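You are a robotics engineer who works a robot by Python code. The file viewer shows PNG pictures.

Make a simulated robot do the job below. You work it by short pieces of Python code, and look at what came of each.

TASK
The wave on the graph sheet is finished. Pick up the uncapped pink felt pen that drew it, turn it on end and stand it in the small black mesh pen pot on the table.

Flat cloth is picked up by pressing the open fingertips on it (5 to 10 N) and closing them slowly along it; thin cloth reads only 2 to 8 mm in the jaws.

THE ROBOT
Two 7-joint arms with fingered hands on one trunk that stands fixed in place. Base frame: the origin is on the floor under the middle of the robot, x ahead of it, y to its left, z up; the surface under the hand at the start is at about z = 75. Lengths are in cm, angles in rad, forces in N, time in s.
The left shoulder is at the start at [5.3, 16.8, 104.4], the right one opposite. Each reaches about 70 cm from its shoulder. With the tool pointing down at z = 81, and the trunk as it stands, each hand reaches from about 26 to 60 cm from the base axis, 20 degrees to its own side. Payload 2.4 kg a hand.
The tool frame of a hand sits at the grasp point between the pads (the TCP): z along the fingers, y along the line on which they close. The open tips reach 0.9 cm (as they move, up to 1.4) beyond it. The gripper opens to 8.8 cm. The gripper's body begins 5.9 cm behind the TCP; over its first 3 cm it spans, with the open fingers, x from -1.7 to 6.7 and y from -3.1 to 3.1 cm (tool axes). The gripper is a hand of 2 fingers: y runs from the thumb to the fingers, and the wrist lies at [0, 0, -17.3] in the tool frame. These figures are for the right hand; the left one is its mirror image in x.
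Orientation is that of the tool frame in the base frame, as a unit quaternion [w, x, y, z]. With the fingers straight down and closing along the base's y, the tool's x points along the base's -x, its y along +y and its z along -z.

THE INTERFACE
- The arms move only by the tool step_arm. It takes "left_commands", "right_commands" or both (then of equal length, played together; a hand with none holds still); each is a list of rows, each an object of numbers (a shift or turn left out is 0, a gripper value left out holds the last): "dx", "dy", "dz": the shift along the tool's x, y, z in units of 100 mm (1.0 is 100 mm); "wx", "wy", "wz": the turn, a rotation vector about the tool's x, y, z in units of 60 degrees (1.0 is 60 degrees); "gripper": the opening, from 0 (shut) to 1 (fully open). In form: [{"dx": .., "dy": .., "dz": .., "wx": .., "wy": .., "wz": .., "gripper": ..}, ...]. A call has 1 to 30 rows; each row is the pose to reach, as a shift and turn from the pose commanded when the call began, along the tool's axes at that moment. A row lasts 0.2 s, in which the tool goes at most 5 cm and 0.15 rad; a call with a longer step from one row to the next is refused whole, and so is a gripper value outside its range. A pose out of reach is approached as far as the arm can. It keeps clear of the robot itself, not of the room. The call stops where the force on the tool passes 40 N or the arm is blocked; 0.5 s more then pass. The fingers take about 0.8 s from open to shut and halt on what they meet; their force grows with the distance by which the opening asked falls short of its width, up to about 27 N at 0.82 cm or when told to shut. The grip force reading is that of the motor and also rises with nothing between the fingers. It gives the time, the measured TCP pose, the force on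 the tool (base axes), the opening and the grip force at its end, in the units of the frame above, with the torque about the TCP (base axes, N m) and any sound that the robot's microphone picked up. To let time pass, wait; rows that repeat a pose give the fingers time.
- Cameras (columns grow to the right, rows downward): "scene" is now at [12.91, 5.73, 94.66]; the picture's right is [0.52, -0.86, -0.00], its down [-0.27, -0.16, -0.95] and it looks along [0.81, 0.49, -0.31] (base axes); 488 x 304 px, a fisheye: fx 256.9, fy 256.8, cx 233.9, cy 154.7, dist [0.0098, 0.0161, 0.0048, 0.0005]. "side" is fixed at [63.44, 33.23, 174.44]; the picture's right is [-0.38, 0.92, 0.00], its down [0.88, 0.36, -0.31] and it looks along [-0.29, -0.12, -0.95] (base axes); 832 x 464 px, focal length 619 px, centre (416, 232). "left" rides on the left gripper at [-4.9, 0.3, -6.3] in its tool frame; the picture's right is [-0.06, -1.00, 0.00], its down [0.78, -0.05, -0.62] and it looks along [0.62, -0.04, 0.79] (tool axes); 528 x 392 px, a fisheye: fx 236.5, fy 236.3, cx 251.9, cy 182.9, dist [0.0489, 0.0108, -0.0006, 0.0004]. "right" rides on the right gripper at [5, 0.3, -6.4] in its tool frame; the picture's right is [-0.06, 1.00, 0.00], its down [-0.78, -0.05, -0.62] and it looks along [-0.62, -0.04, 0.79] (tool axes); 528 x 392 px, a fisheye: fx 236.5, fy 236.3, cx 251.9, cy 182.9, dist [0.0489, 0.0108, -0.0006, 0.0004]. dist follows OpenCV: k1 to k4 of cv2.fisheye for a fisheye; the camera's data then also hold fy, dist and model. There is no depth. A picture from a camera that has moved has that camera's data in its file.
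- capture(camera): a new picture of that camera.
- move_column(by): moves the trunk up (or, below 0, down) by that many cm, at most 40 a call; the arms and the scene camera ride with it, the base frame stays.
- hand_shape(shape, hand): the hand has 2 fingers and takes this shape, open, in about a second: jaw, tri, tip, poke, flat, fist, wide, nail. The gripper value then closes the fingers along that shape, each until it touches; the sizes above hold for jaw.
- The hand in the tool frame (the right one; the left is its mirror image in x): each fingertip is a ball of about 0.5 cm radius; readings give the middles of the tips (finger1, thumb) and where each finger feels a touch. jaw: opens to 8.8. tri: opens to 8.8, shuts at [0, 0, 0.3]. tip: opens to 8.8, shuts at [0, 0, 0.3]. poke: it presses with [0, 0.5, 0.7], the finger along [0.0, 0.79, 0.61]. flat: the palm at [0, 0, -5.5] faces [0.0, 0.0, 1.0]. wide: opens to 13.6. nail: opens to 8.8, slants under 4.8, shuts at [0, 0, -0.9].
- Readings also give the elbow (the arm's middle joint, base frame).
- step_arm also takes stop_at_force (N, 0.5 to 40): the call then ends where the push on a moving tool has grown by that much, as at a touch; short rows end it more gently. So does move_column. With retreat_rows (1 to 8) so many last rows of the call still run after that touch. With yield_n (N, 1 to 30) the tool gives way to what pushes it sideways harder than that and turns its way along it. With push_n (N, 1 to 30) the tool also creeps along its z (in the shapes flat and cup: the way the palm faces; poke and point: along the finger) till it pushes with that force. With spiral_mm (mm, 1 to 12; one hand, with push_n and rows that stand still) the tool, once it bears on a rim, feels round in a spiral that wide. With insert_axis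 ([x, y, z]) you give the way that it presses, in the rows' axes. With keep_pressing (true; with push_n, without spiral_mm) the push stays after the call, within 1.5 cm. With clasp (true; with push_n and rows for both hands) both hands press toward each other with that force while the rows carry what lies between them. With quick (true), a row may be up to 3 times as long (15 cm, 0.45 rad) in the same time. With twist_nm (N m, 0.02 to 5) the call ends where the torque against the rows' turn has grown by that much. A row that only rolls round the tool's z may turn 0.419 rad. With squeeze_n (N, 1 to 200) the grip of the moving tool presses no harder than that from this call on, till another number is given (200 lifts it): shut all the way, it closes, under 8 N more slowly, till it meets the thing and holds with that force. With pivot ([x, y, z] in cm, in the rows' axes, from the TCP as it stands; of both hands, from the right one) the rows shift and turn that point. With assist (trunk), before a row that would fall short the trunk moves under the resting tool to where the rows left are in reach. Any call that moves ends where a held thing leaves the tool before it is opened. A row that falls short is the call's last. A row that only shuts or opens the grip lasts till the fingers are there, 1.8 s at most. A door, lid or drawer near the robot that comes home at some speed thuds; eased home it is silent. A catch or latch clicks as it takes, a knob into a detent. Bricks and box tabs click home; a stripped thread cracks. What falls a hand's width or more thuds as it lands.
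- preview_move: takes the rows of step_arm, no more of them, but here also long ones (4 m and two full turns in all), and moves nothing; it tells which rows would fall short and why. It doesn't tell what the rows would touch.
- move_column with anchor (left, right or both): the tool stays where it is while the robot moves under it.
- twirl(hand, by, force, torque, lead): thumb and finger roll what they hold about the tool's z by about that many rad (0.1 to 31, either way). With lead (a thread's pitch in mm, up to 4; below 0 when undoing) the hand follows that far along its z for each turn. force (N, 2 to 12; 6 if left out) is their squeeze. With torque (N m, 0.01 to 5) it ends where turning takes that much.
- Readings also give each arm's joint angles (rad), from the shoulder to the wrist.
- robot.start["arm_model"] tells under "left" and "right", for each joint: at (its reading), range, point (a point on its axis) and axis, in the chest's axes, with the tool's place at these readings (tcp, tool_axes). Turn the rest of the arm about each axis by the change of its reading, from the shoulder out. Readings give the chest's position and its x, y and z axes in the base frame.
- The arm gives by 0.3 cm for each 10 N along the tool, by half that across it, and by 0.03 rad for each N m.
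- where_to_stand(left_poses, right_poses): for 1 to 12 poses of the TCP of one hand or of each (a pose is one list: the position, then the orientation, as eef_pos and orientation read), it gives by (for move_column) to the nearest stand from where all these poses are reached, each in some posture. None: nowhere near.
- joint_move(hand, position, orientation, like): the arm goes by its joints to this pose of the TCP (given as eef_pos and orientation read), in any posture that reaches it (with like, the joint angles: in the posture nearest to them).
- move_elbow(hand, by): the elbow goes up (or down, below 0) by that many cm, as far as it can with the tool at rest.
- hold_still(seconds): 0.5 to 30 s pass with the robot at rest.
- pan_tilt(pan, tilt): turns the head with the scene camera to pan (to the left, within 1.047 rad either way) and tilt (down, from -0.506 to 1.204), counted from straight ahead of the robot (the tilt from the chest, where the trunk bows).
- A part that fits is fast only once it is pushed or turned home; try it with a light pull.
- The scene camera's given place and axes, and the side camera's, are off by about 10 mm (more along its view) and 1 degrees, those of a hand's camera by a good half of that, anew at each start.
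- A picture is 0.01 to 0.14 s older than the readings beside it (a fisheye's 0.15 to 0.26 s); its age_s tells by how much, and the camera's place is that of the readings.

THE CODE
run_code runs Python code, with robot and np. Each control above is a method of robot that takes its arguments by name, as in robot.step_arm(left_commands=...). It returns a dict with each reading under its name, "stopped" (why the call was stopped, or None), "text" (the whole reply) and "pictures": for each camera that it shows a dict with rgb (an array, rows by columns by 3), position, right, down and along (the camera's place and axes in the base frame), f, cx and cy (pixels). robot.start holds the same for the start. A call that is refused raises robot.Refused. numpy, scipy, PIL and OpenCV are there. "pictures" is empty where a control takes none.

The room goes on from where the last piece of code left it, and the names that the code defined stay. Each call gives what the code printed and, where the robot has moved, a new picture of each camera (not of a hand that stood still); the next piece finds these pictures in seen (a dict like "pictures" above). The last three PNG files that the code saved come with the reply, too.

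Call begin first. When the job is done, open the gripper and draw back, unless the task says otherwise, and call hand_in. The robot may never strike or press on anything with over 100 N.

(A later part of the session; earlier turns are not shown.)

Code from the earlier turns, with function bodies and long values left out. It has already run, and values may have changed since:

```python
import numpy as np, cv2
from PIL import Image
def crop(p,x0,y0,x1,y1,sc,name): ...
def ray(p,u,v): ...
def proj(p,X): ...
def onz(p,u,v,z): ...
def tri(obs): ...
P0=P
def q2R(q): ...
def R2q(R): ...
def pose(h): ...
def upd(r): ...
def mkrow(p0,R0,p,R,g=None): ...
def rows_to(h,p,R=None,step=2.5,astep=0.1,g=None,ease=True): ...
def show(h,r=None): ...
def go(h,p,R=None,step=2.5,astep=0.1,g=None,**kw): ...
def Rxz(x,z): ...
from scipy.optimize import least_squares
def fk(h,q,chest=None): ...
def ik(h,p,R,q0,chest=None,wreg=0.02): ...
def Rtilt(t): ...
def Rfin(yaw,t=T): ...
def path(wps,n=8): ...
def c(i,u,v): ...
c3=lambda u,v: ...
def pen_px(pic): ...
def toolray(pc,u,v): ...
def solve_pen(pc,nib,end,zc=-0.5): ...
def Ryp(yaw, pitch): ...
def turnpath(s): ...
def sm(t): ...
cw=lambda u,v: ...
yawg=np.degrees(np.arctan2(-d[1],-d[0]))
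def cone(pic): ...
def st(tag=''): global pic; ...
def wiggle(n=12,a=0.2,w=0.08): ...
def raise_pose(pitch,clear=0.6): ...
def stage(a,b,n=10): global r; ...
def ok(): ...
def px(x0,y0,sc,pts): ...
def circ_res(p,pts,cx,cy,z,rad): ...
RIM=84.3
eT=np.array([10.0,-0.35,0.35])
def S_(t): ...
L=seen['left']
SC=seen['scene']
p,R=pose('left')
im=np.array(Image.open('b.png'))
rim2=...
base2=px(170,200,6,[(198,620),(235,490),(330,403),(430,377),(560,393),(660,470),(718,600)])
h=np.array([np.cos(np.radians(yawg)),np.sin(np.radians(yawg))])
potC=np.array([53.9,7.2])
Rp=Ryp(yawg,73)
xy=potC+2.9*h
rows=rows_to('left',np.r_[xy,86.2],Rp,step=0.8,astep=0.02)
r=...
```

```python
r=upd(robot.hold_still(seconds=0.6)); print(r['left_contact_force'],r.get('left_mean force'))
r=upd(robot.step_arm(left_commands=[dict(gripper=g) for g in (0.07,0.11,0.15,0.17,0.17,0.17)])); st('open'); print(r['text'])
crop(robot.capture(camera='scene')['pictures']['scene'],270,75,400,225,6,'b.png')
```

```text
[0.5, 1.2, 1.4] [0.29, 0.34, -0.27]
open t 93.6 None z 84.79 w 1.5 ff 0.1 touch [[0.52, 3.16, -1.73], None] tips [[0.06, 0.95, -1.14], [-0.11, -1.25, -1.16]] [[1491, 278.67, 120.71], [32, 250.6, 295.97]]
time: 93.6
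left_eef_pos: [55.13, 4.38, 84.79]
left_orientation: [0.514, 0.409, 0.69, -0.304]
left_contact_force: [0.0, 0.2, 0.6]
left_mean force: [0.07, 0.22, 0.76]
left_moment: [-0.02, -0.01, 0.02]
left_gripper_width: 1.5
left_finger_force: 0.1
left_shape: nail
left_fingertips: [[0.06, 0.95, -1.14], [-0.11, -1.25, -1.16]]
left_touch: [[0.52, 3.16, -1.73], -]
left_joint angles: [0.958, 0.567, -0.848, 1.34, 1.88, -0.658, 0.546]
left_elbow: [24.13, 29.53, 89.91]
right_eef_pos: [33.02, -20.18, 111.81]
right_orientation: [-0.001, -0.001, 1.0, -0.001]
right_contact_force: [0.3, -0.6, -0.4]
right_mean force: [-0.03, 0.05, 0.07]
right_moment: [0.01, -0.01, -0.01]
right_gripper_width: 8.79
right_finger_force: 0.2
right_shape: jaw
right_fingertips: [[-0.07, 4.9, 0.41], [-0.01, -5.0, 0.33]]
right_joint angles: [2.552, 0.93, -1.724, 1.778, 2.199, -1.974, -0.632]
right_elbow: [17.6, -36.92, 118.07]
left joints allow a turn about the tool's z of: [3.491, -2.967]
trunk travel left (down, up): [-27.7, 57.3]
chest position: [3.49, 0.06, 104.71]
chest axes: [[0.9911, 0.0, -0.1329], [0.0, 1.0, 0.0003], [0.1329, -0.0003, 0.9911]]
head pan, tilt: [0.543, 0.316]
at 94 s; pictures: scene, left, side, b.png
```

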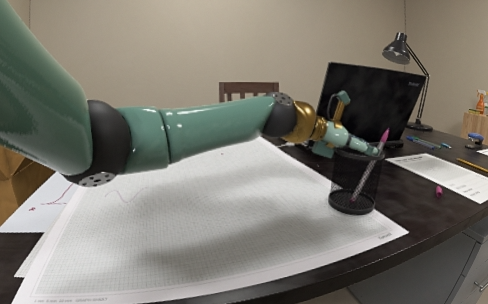

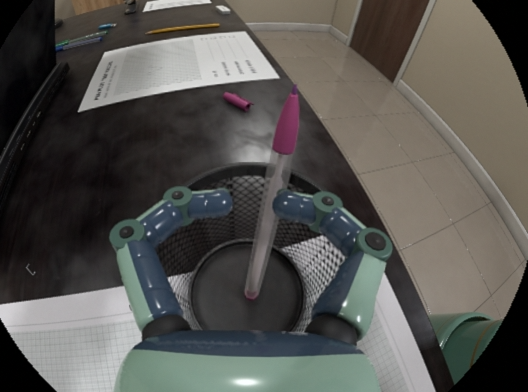

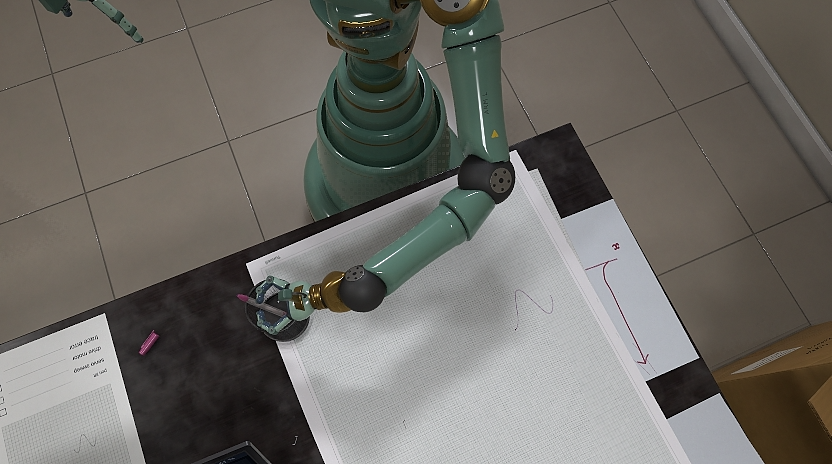

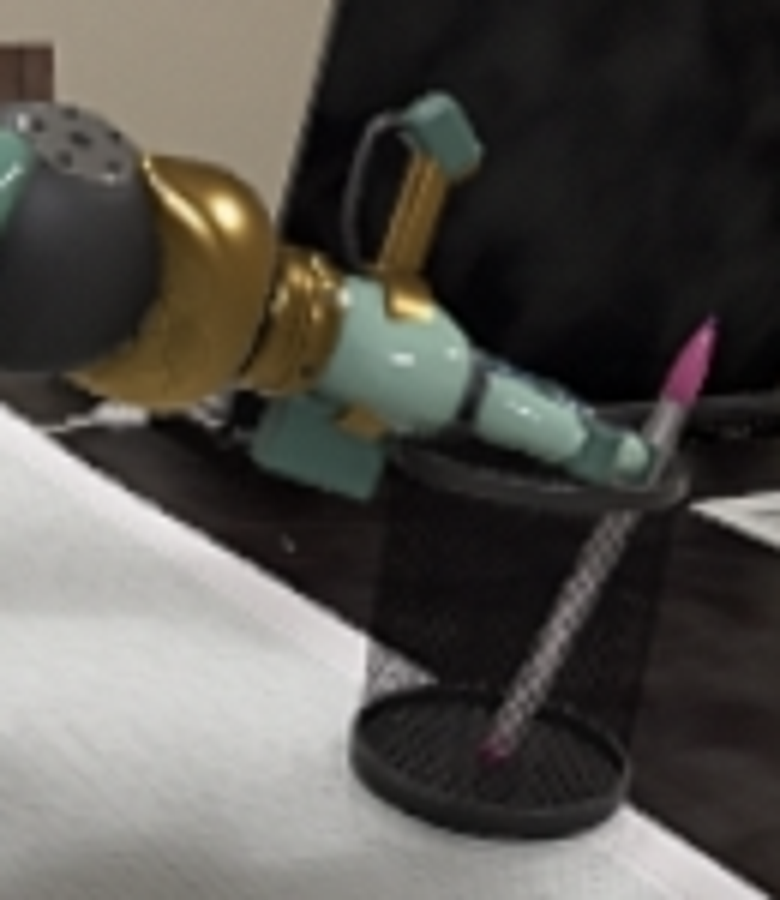

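```python
p,R=pose('left')
r=go('left',p+np.r_[-0.15*h,2.0],None,step=0.25); print(r.get('left_touch'))
crop(robot.capture(camera='scene')['pictures']['scene'],270,75,400,225,6,'a.png')
p,R=pose('left')
r=go('left',p+np.r_[-6*h,6.0],None,step=1.0); print(r.get('left_touch'))
crop(robot.capture(camera='scene')['pictures']['scene'],270,75,400,225,6,'b.png')
```

```text
left t 95.9 stop None pos [55.19, 4.59, 86.71] q [0.514, 0.409, 0.69, -0.304] F [0.1, 0.1, -0.9] w 1.44 ff 0.0 
   j [0.993, 0.592, -0.857, 1.384, 1.855, -0.661, 0.623] elbow [24.33, 30.29, 90.34] tips [[-0.06, 1.34, -0.8], [0.04, -1.22, -0.9]]
None
left t 98.2 stop None pos [52.36, 9.91, 92.98] q [0.511, 0.41, 0.692, -0.302] F [-0.3, 0.6, -0.3] w 1.44 ff 0.0 
   j [1.035, 0.833, -0.819, 1.607, 1.918, -0.723, 0.77] elbow [21.7, 35.33, 93.79] tips [[-0.06, 1.34, -0.8], [0.04, -1.22, -0.9]]
None
at 98 s; pictures: scene, left, side, a.png, b.png
```

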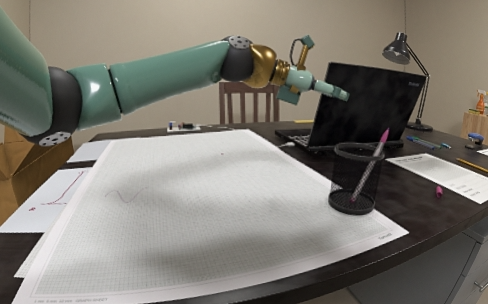

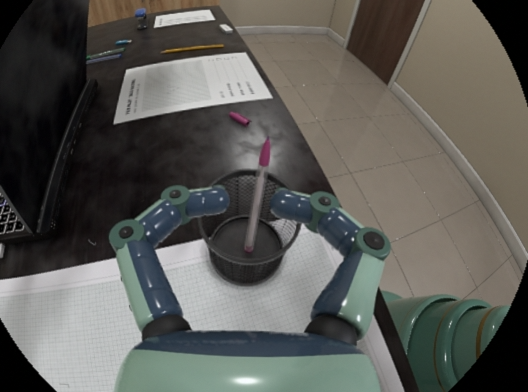

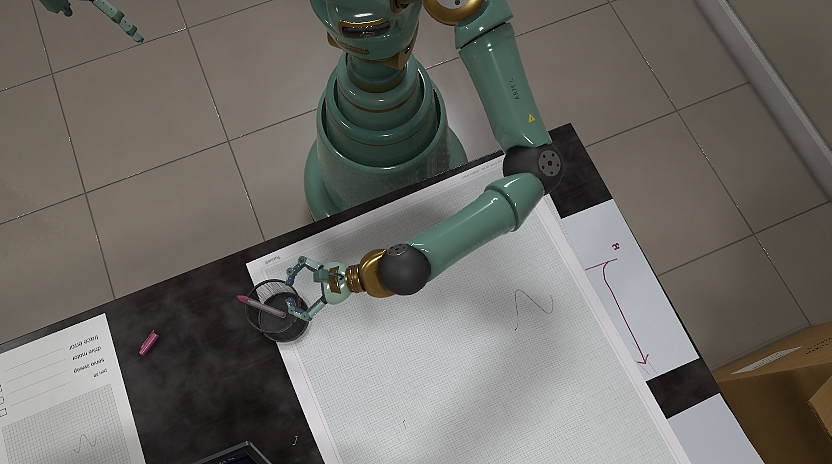

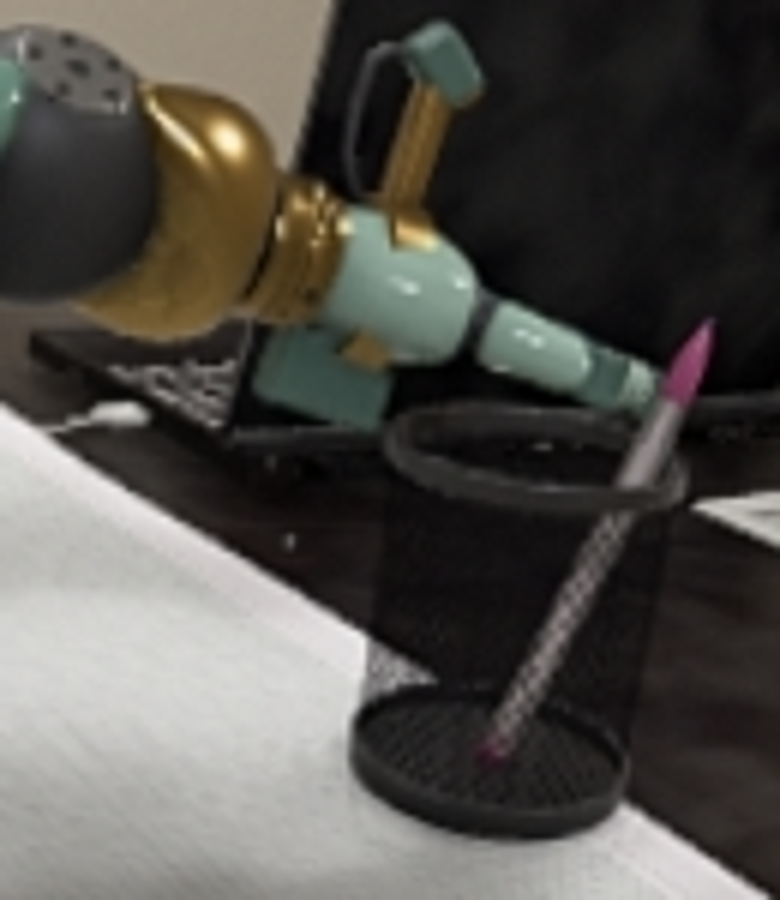

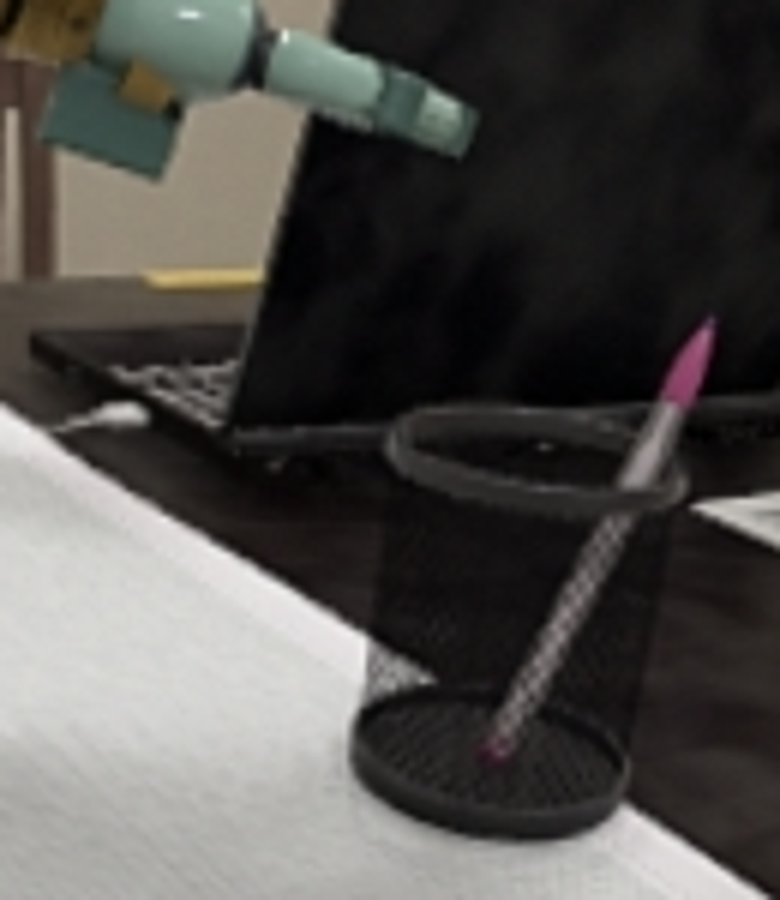

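```python
rows=rows_to('left',[43,30,103],Ryp(-50,50),step=2.0,astep=0.06)
pv=robot.preview_move(left_commands=rows)['text']; print(pv)
if 'every row is in reach' in pv:
    go('left',[43,30,103],Ryp(-50,50),step=2.0,astep=0.06)
    r=upd(robot.hand_shape(shape='jaw',hand='left'))
a1=robot.capture(camera='scene')['pictures']['scene']
r=upd(robot.hold_still(seconds=4)); show('left'); print('heard' in r['text'])
a2=robot.capture(camera='scene')['pictures']['scene']; s2=robot.capture(camera='side')['pictures']['side']
f=lambda p_:np.array(Image.fromarray(p_['rgb'][115:225,315:405]).resize((540,660),Image.BICUBIC))
Image.fromarray(np.hstack([f(a1),f(a2)])).save('a.png')
Image.fromarray(np.vstack([P0['side']['rgb'][110:],s2['rgb'][110:]])).resize((1248,1062),Image.BICUBIC).save('b.png')
nib=tri([(a2,270+713/6,75+317/6),(s2,236,296.5)])[0]; end=tri([(a2,270+493/6,75+755/6),(s2,286,316.5)])[0]
print(nib,end,np.linalg.norm(nib-end),np.degrees(np.arccos((nib-end)[2]/np.linalg.norm(nib-end))))
S0=P0['side']
for n,a,b in (('wave end',(517.2,339.3),(515,330)),('corner R',(250,264),(246,263)),('corner L',(524,158),(515,150))):
    print(n,np.linalg.norm(onz(S0,*a,75)-onz(S0,*b,75)))
```

```text
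every row is in reach
left fingertips at the last pose, as now bent (base frame): [[43.6, 31.3, 103.3], [41.5, 29.7, 103.4]]
left t 101.3 stop None pos [42.97, 30.29, 102.77] q [0.384, 0.381, 0.822, -0.178] F [-0.7, 0.3, 0.2] w 1.44 ff 0.2 
   j [1.196, 1.421, -0.648, 1.707, 2.039, -1.264, 0.983] elbow [11.21, 43.42, 103.75] tips [[-0.06, 1.34, -0.8], [0.04, -1.22, -0.9]]
left t 106.2 stop None pos [42.98, 30.27, 102.75] q [0.384, 0.381, 0.822, -0.178] F [0.0, 1.2, -0.8] w 8.79 ff 0.0 
   j [1.196, 1.419, -0.648, 1.709, 2.039, -1.262, 0.983] elbow [11.21, 43.42, 103.75] tips [[-0.1, 5.03, 0.4], [-0.06, -4.96, 0.36]]
False
[55.852  2.575 87.681] [54.498  6.763 74.448] 13.94654054976405 18.397460147231556
wave end 1.5136684541732712
corner R 0.7009941098853323
corner L 2.160499982816234
at 106 s; pictures: scene, left, side, a.png, b.png
```

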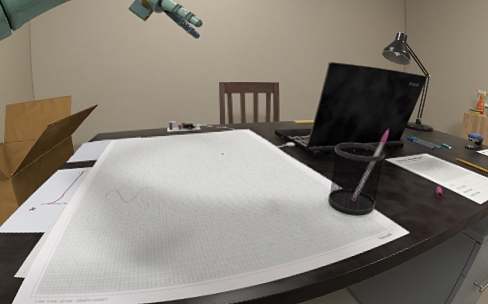

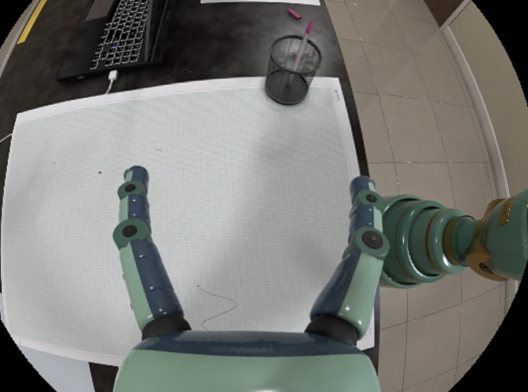

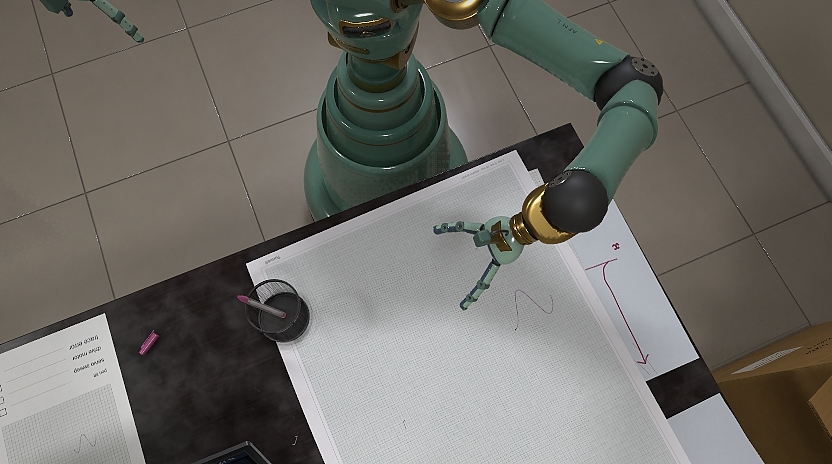

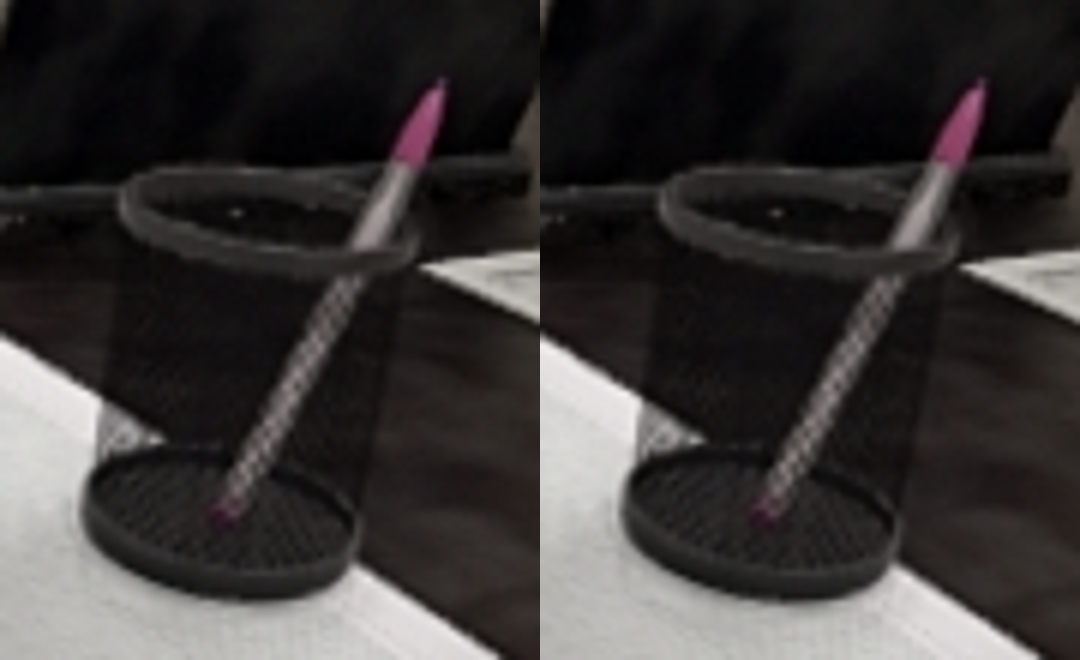

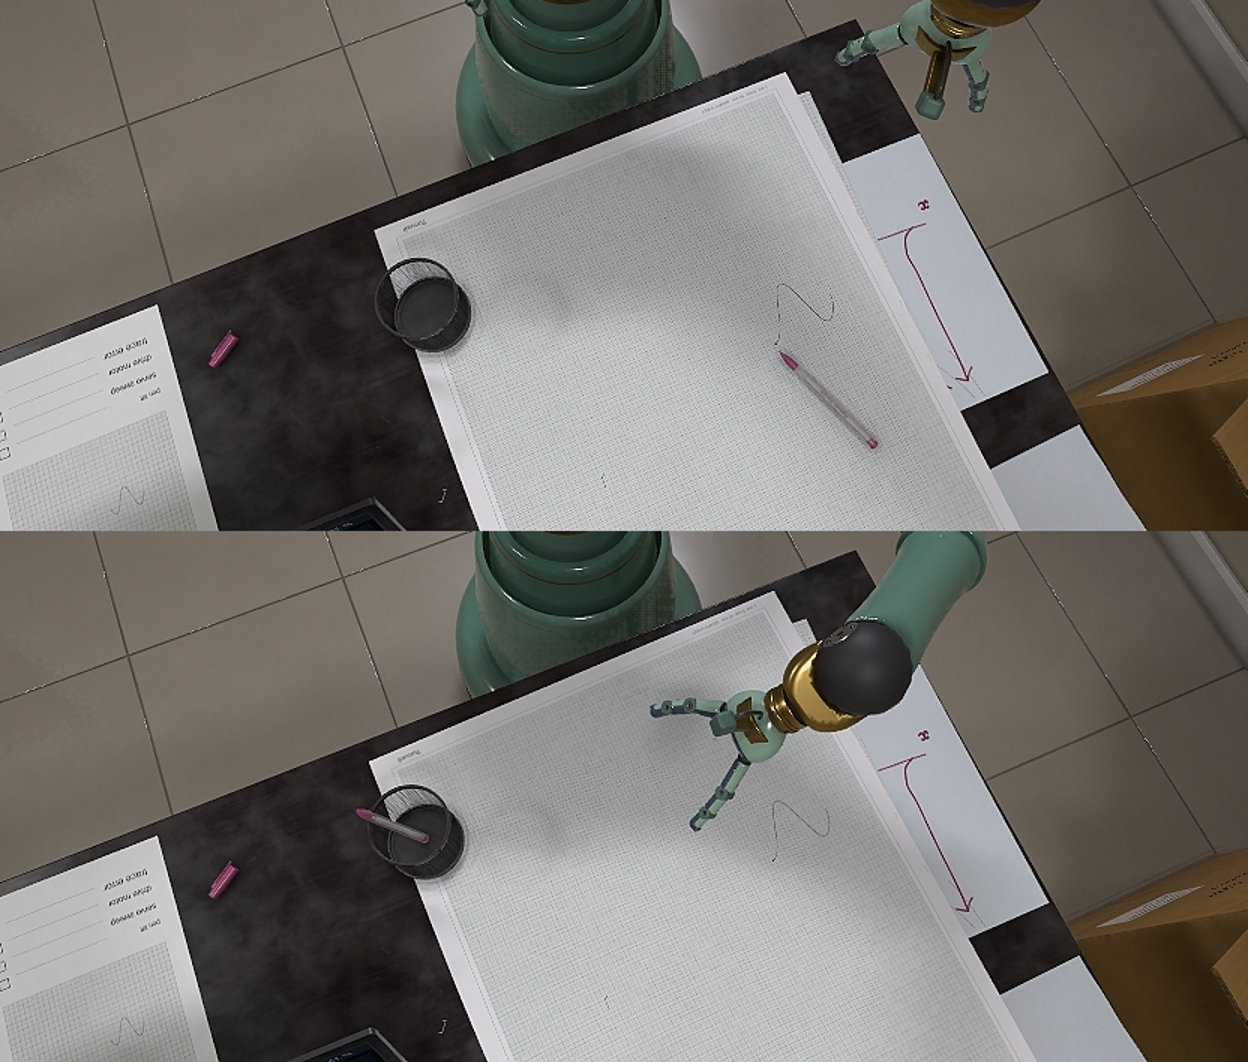

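Request:
hand_in()

```text
Handed in.
```

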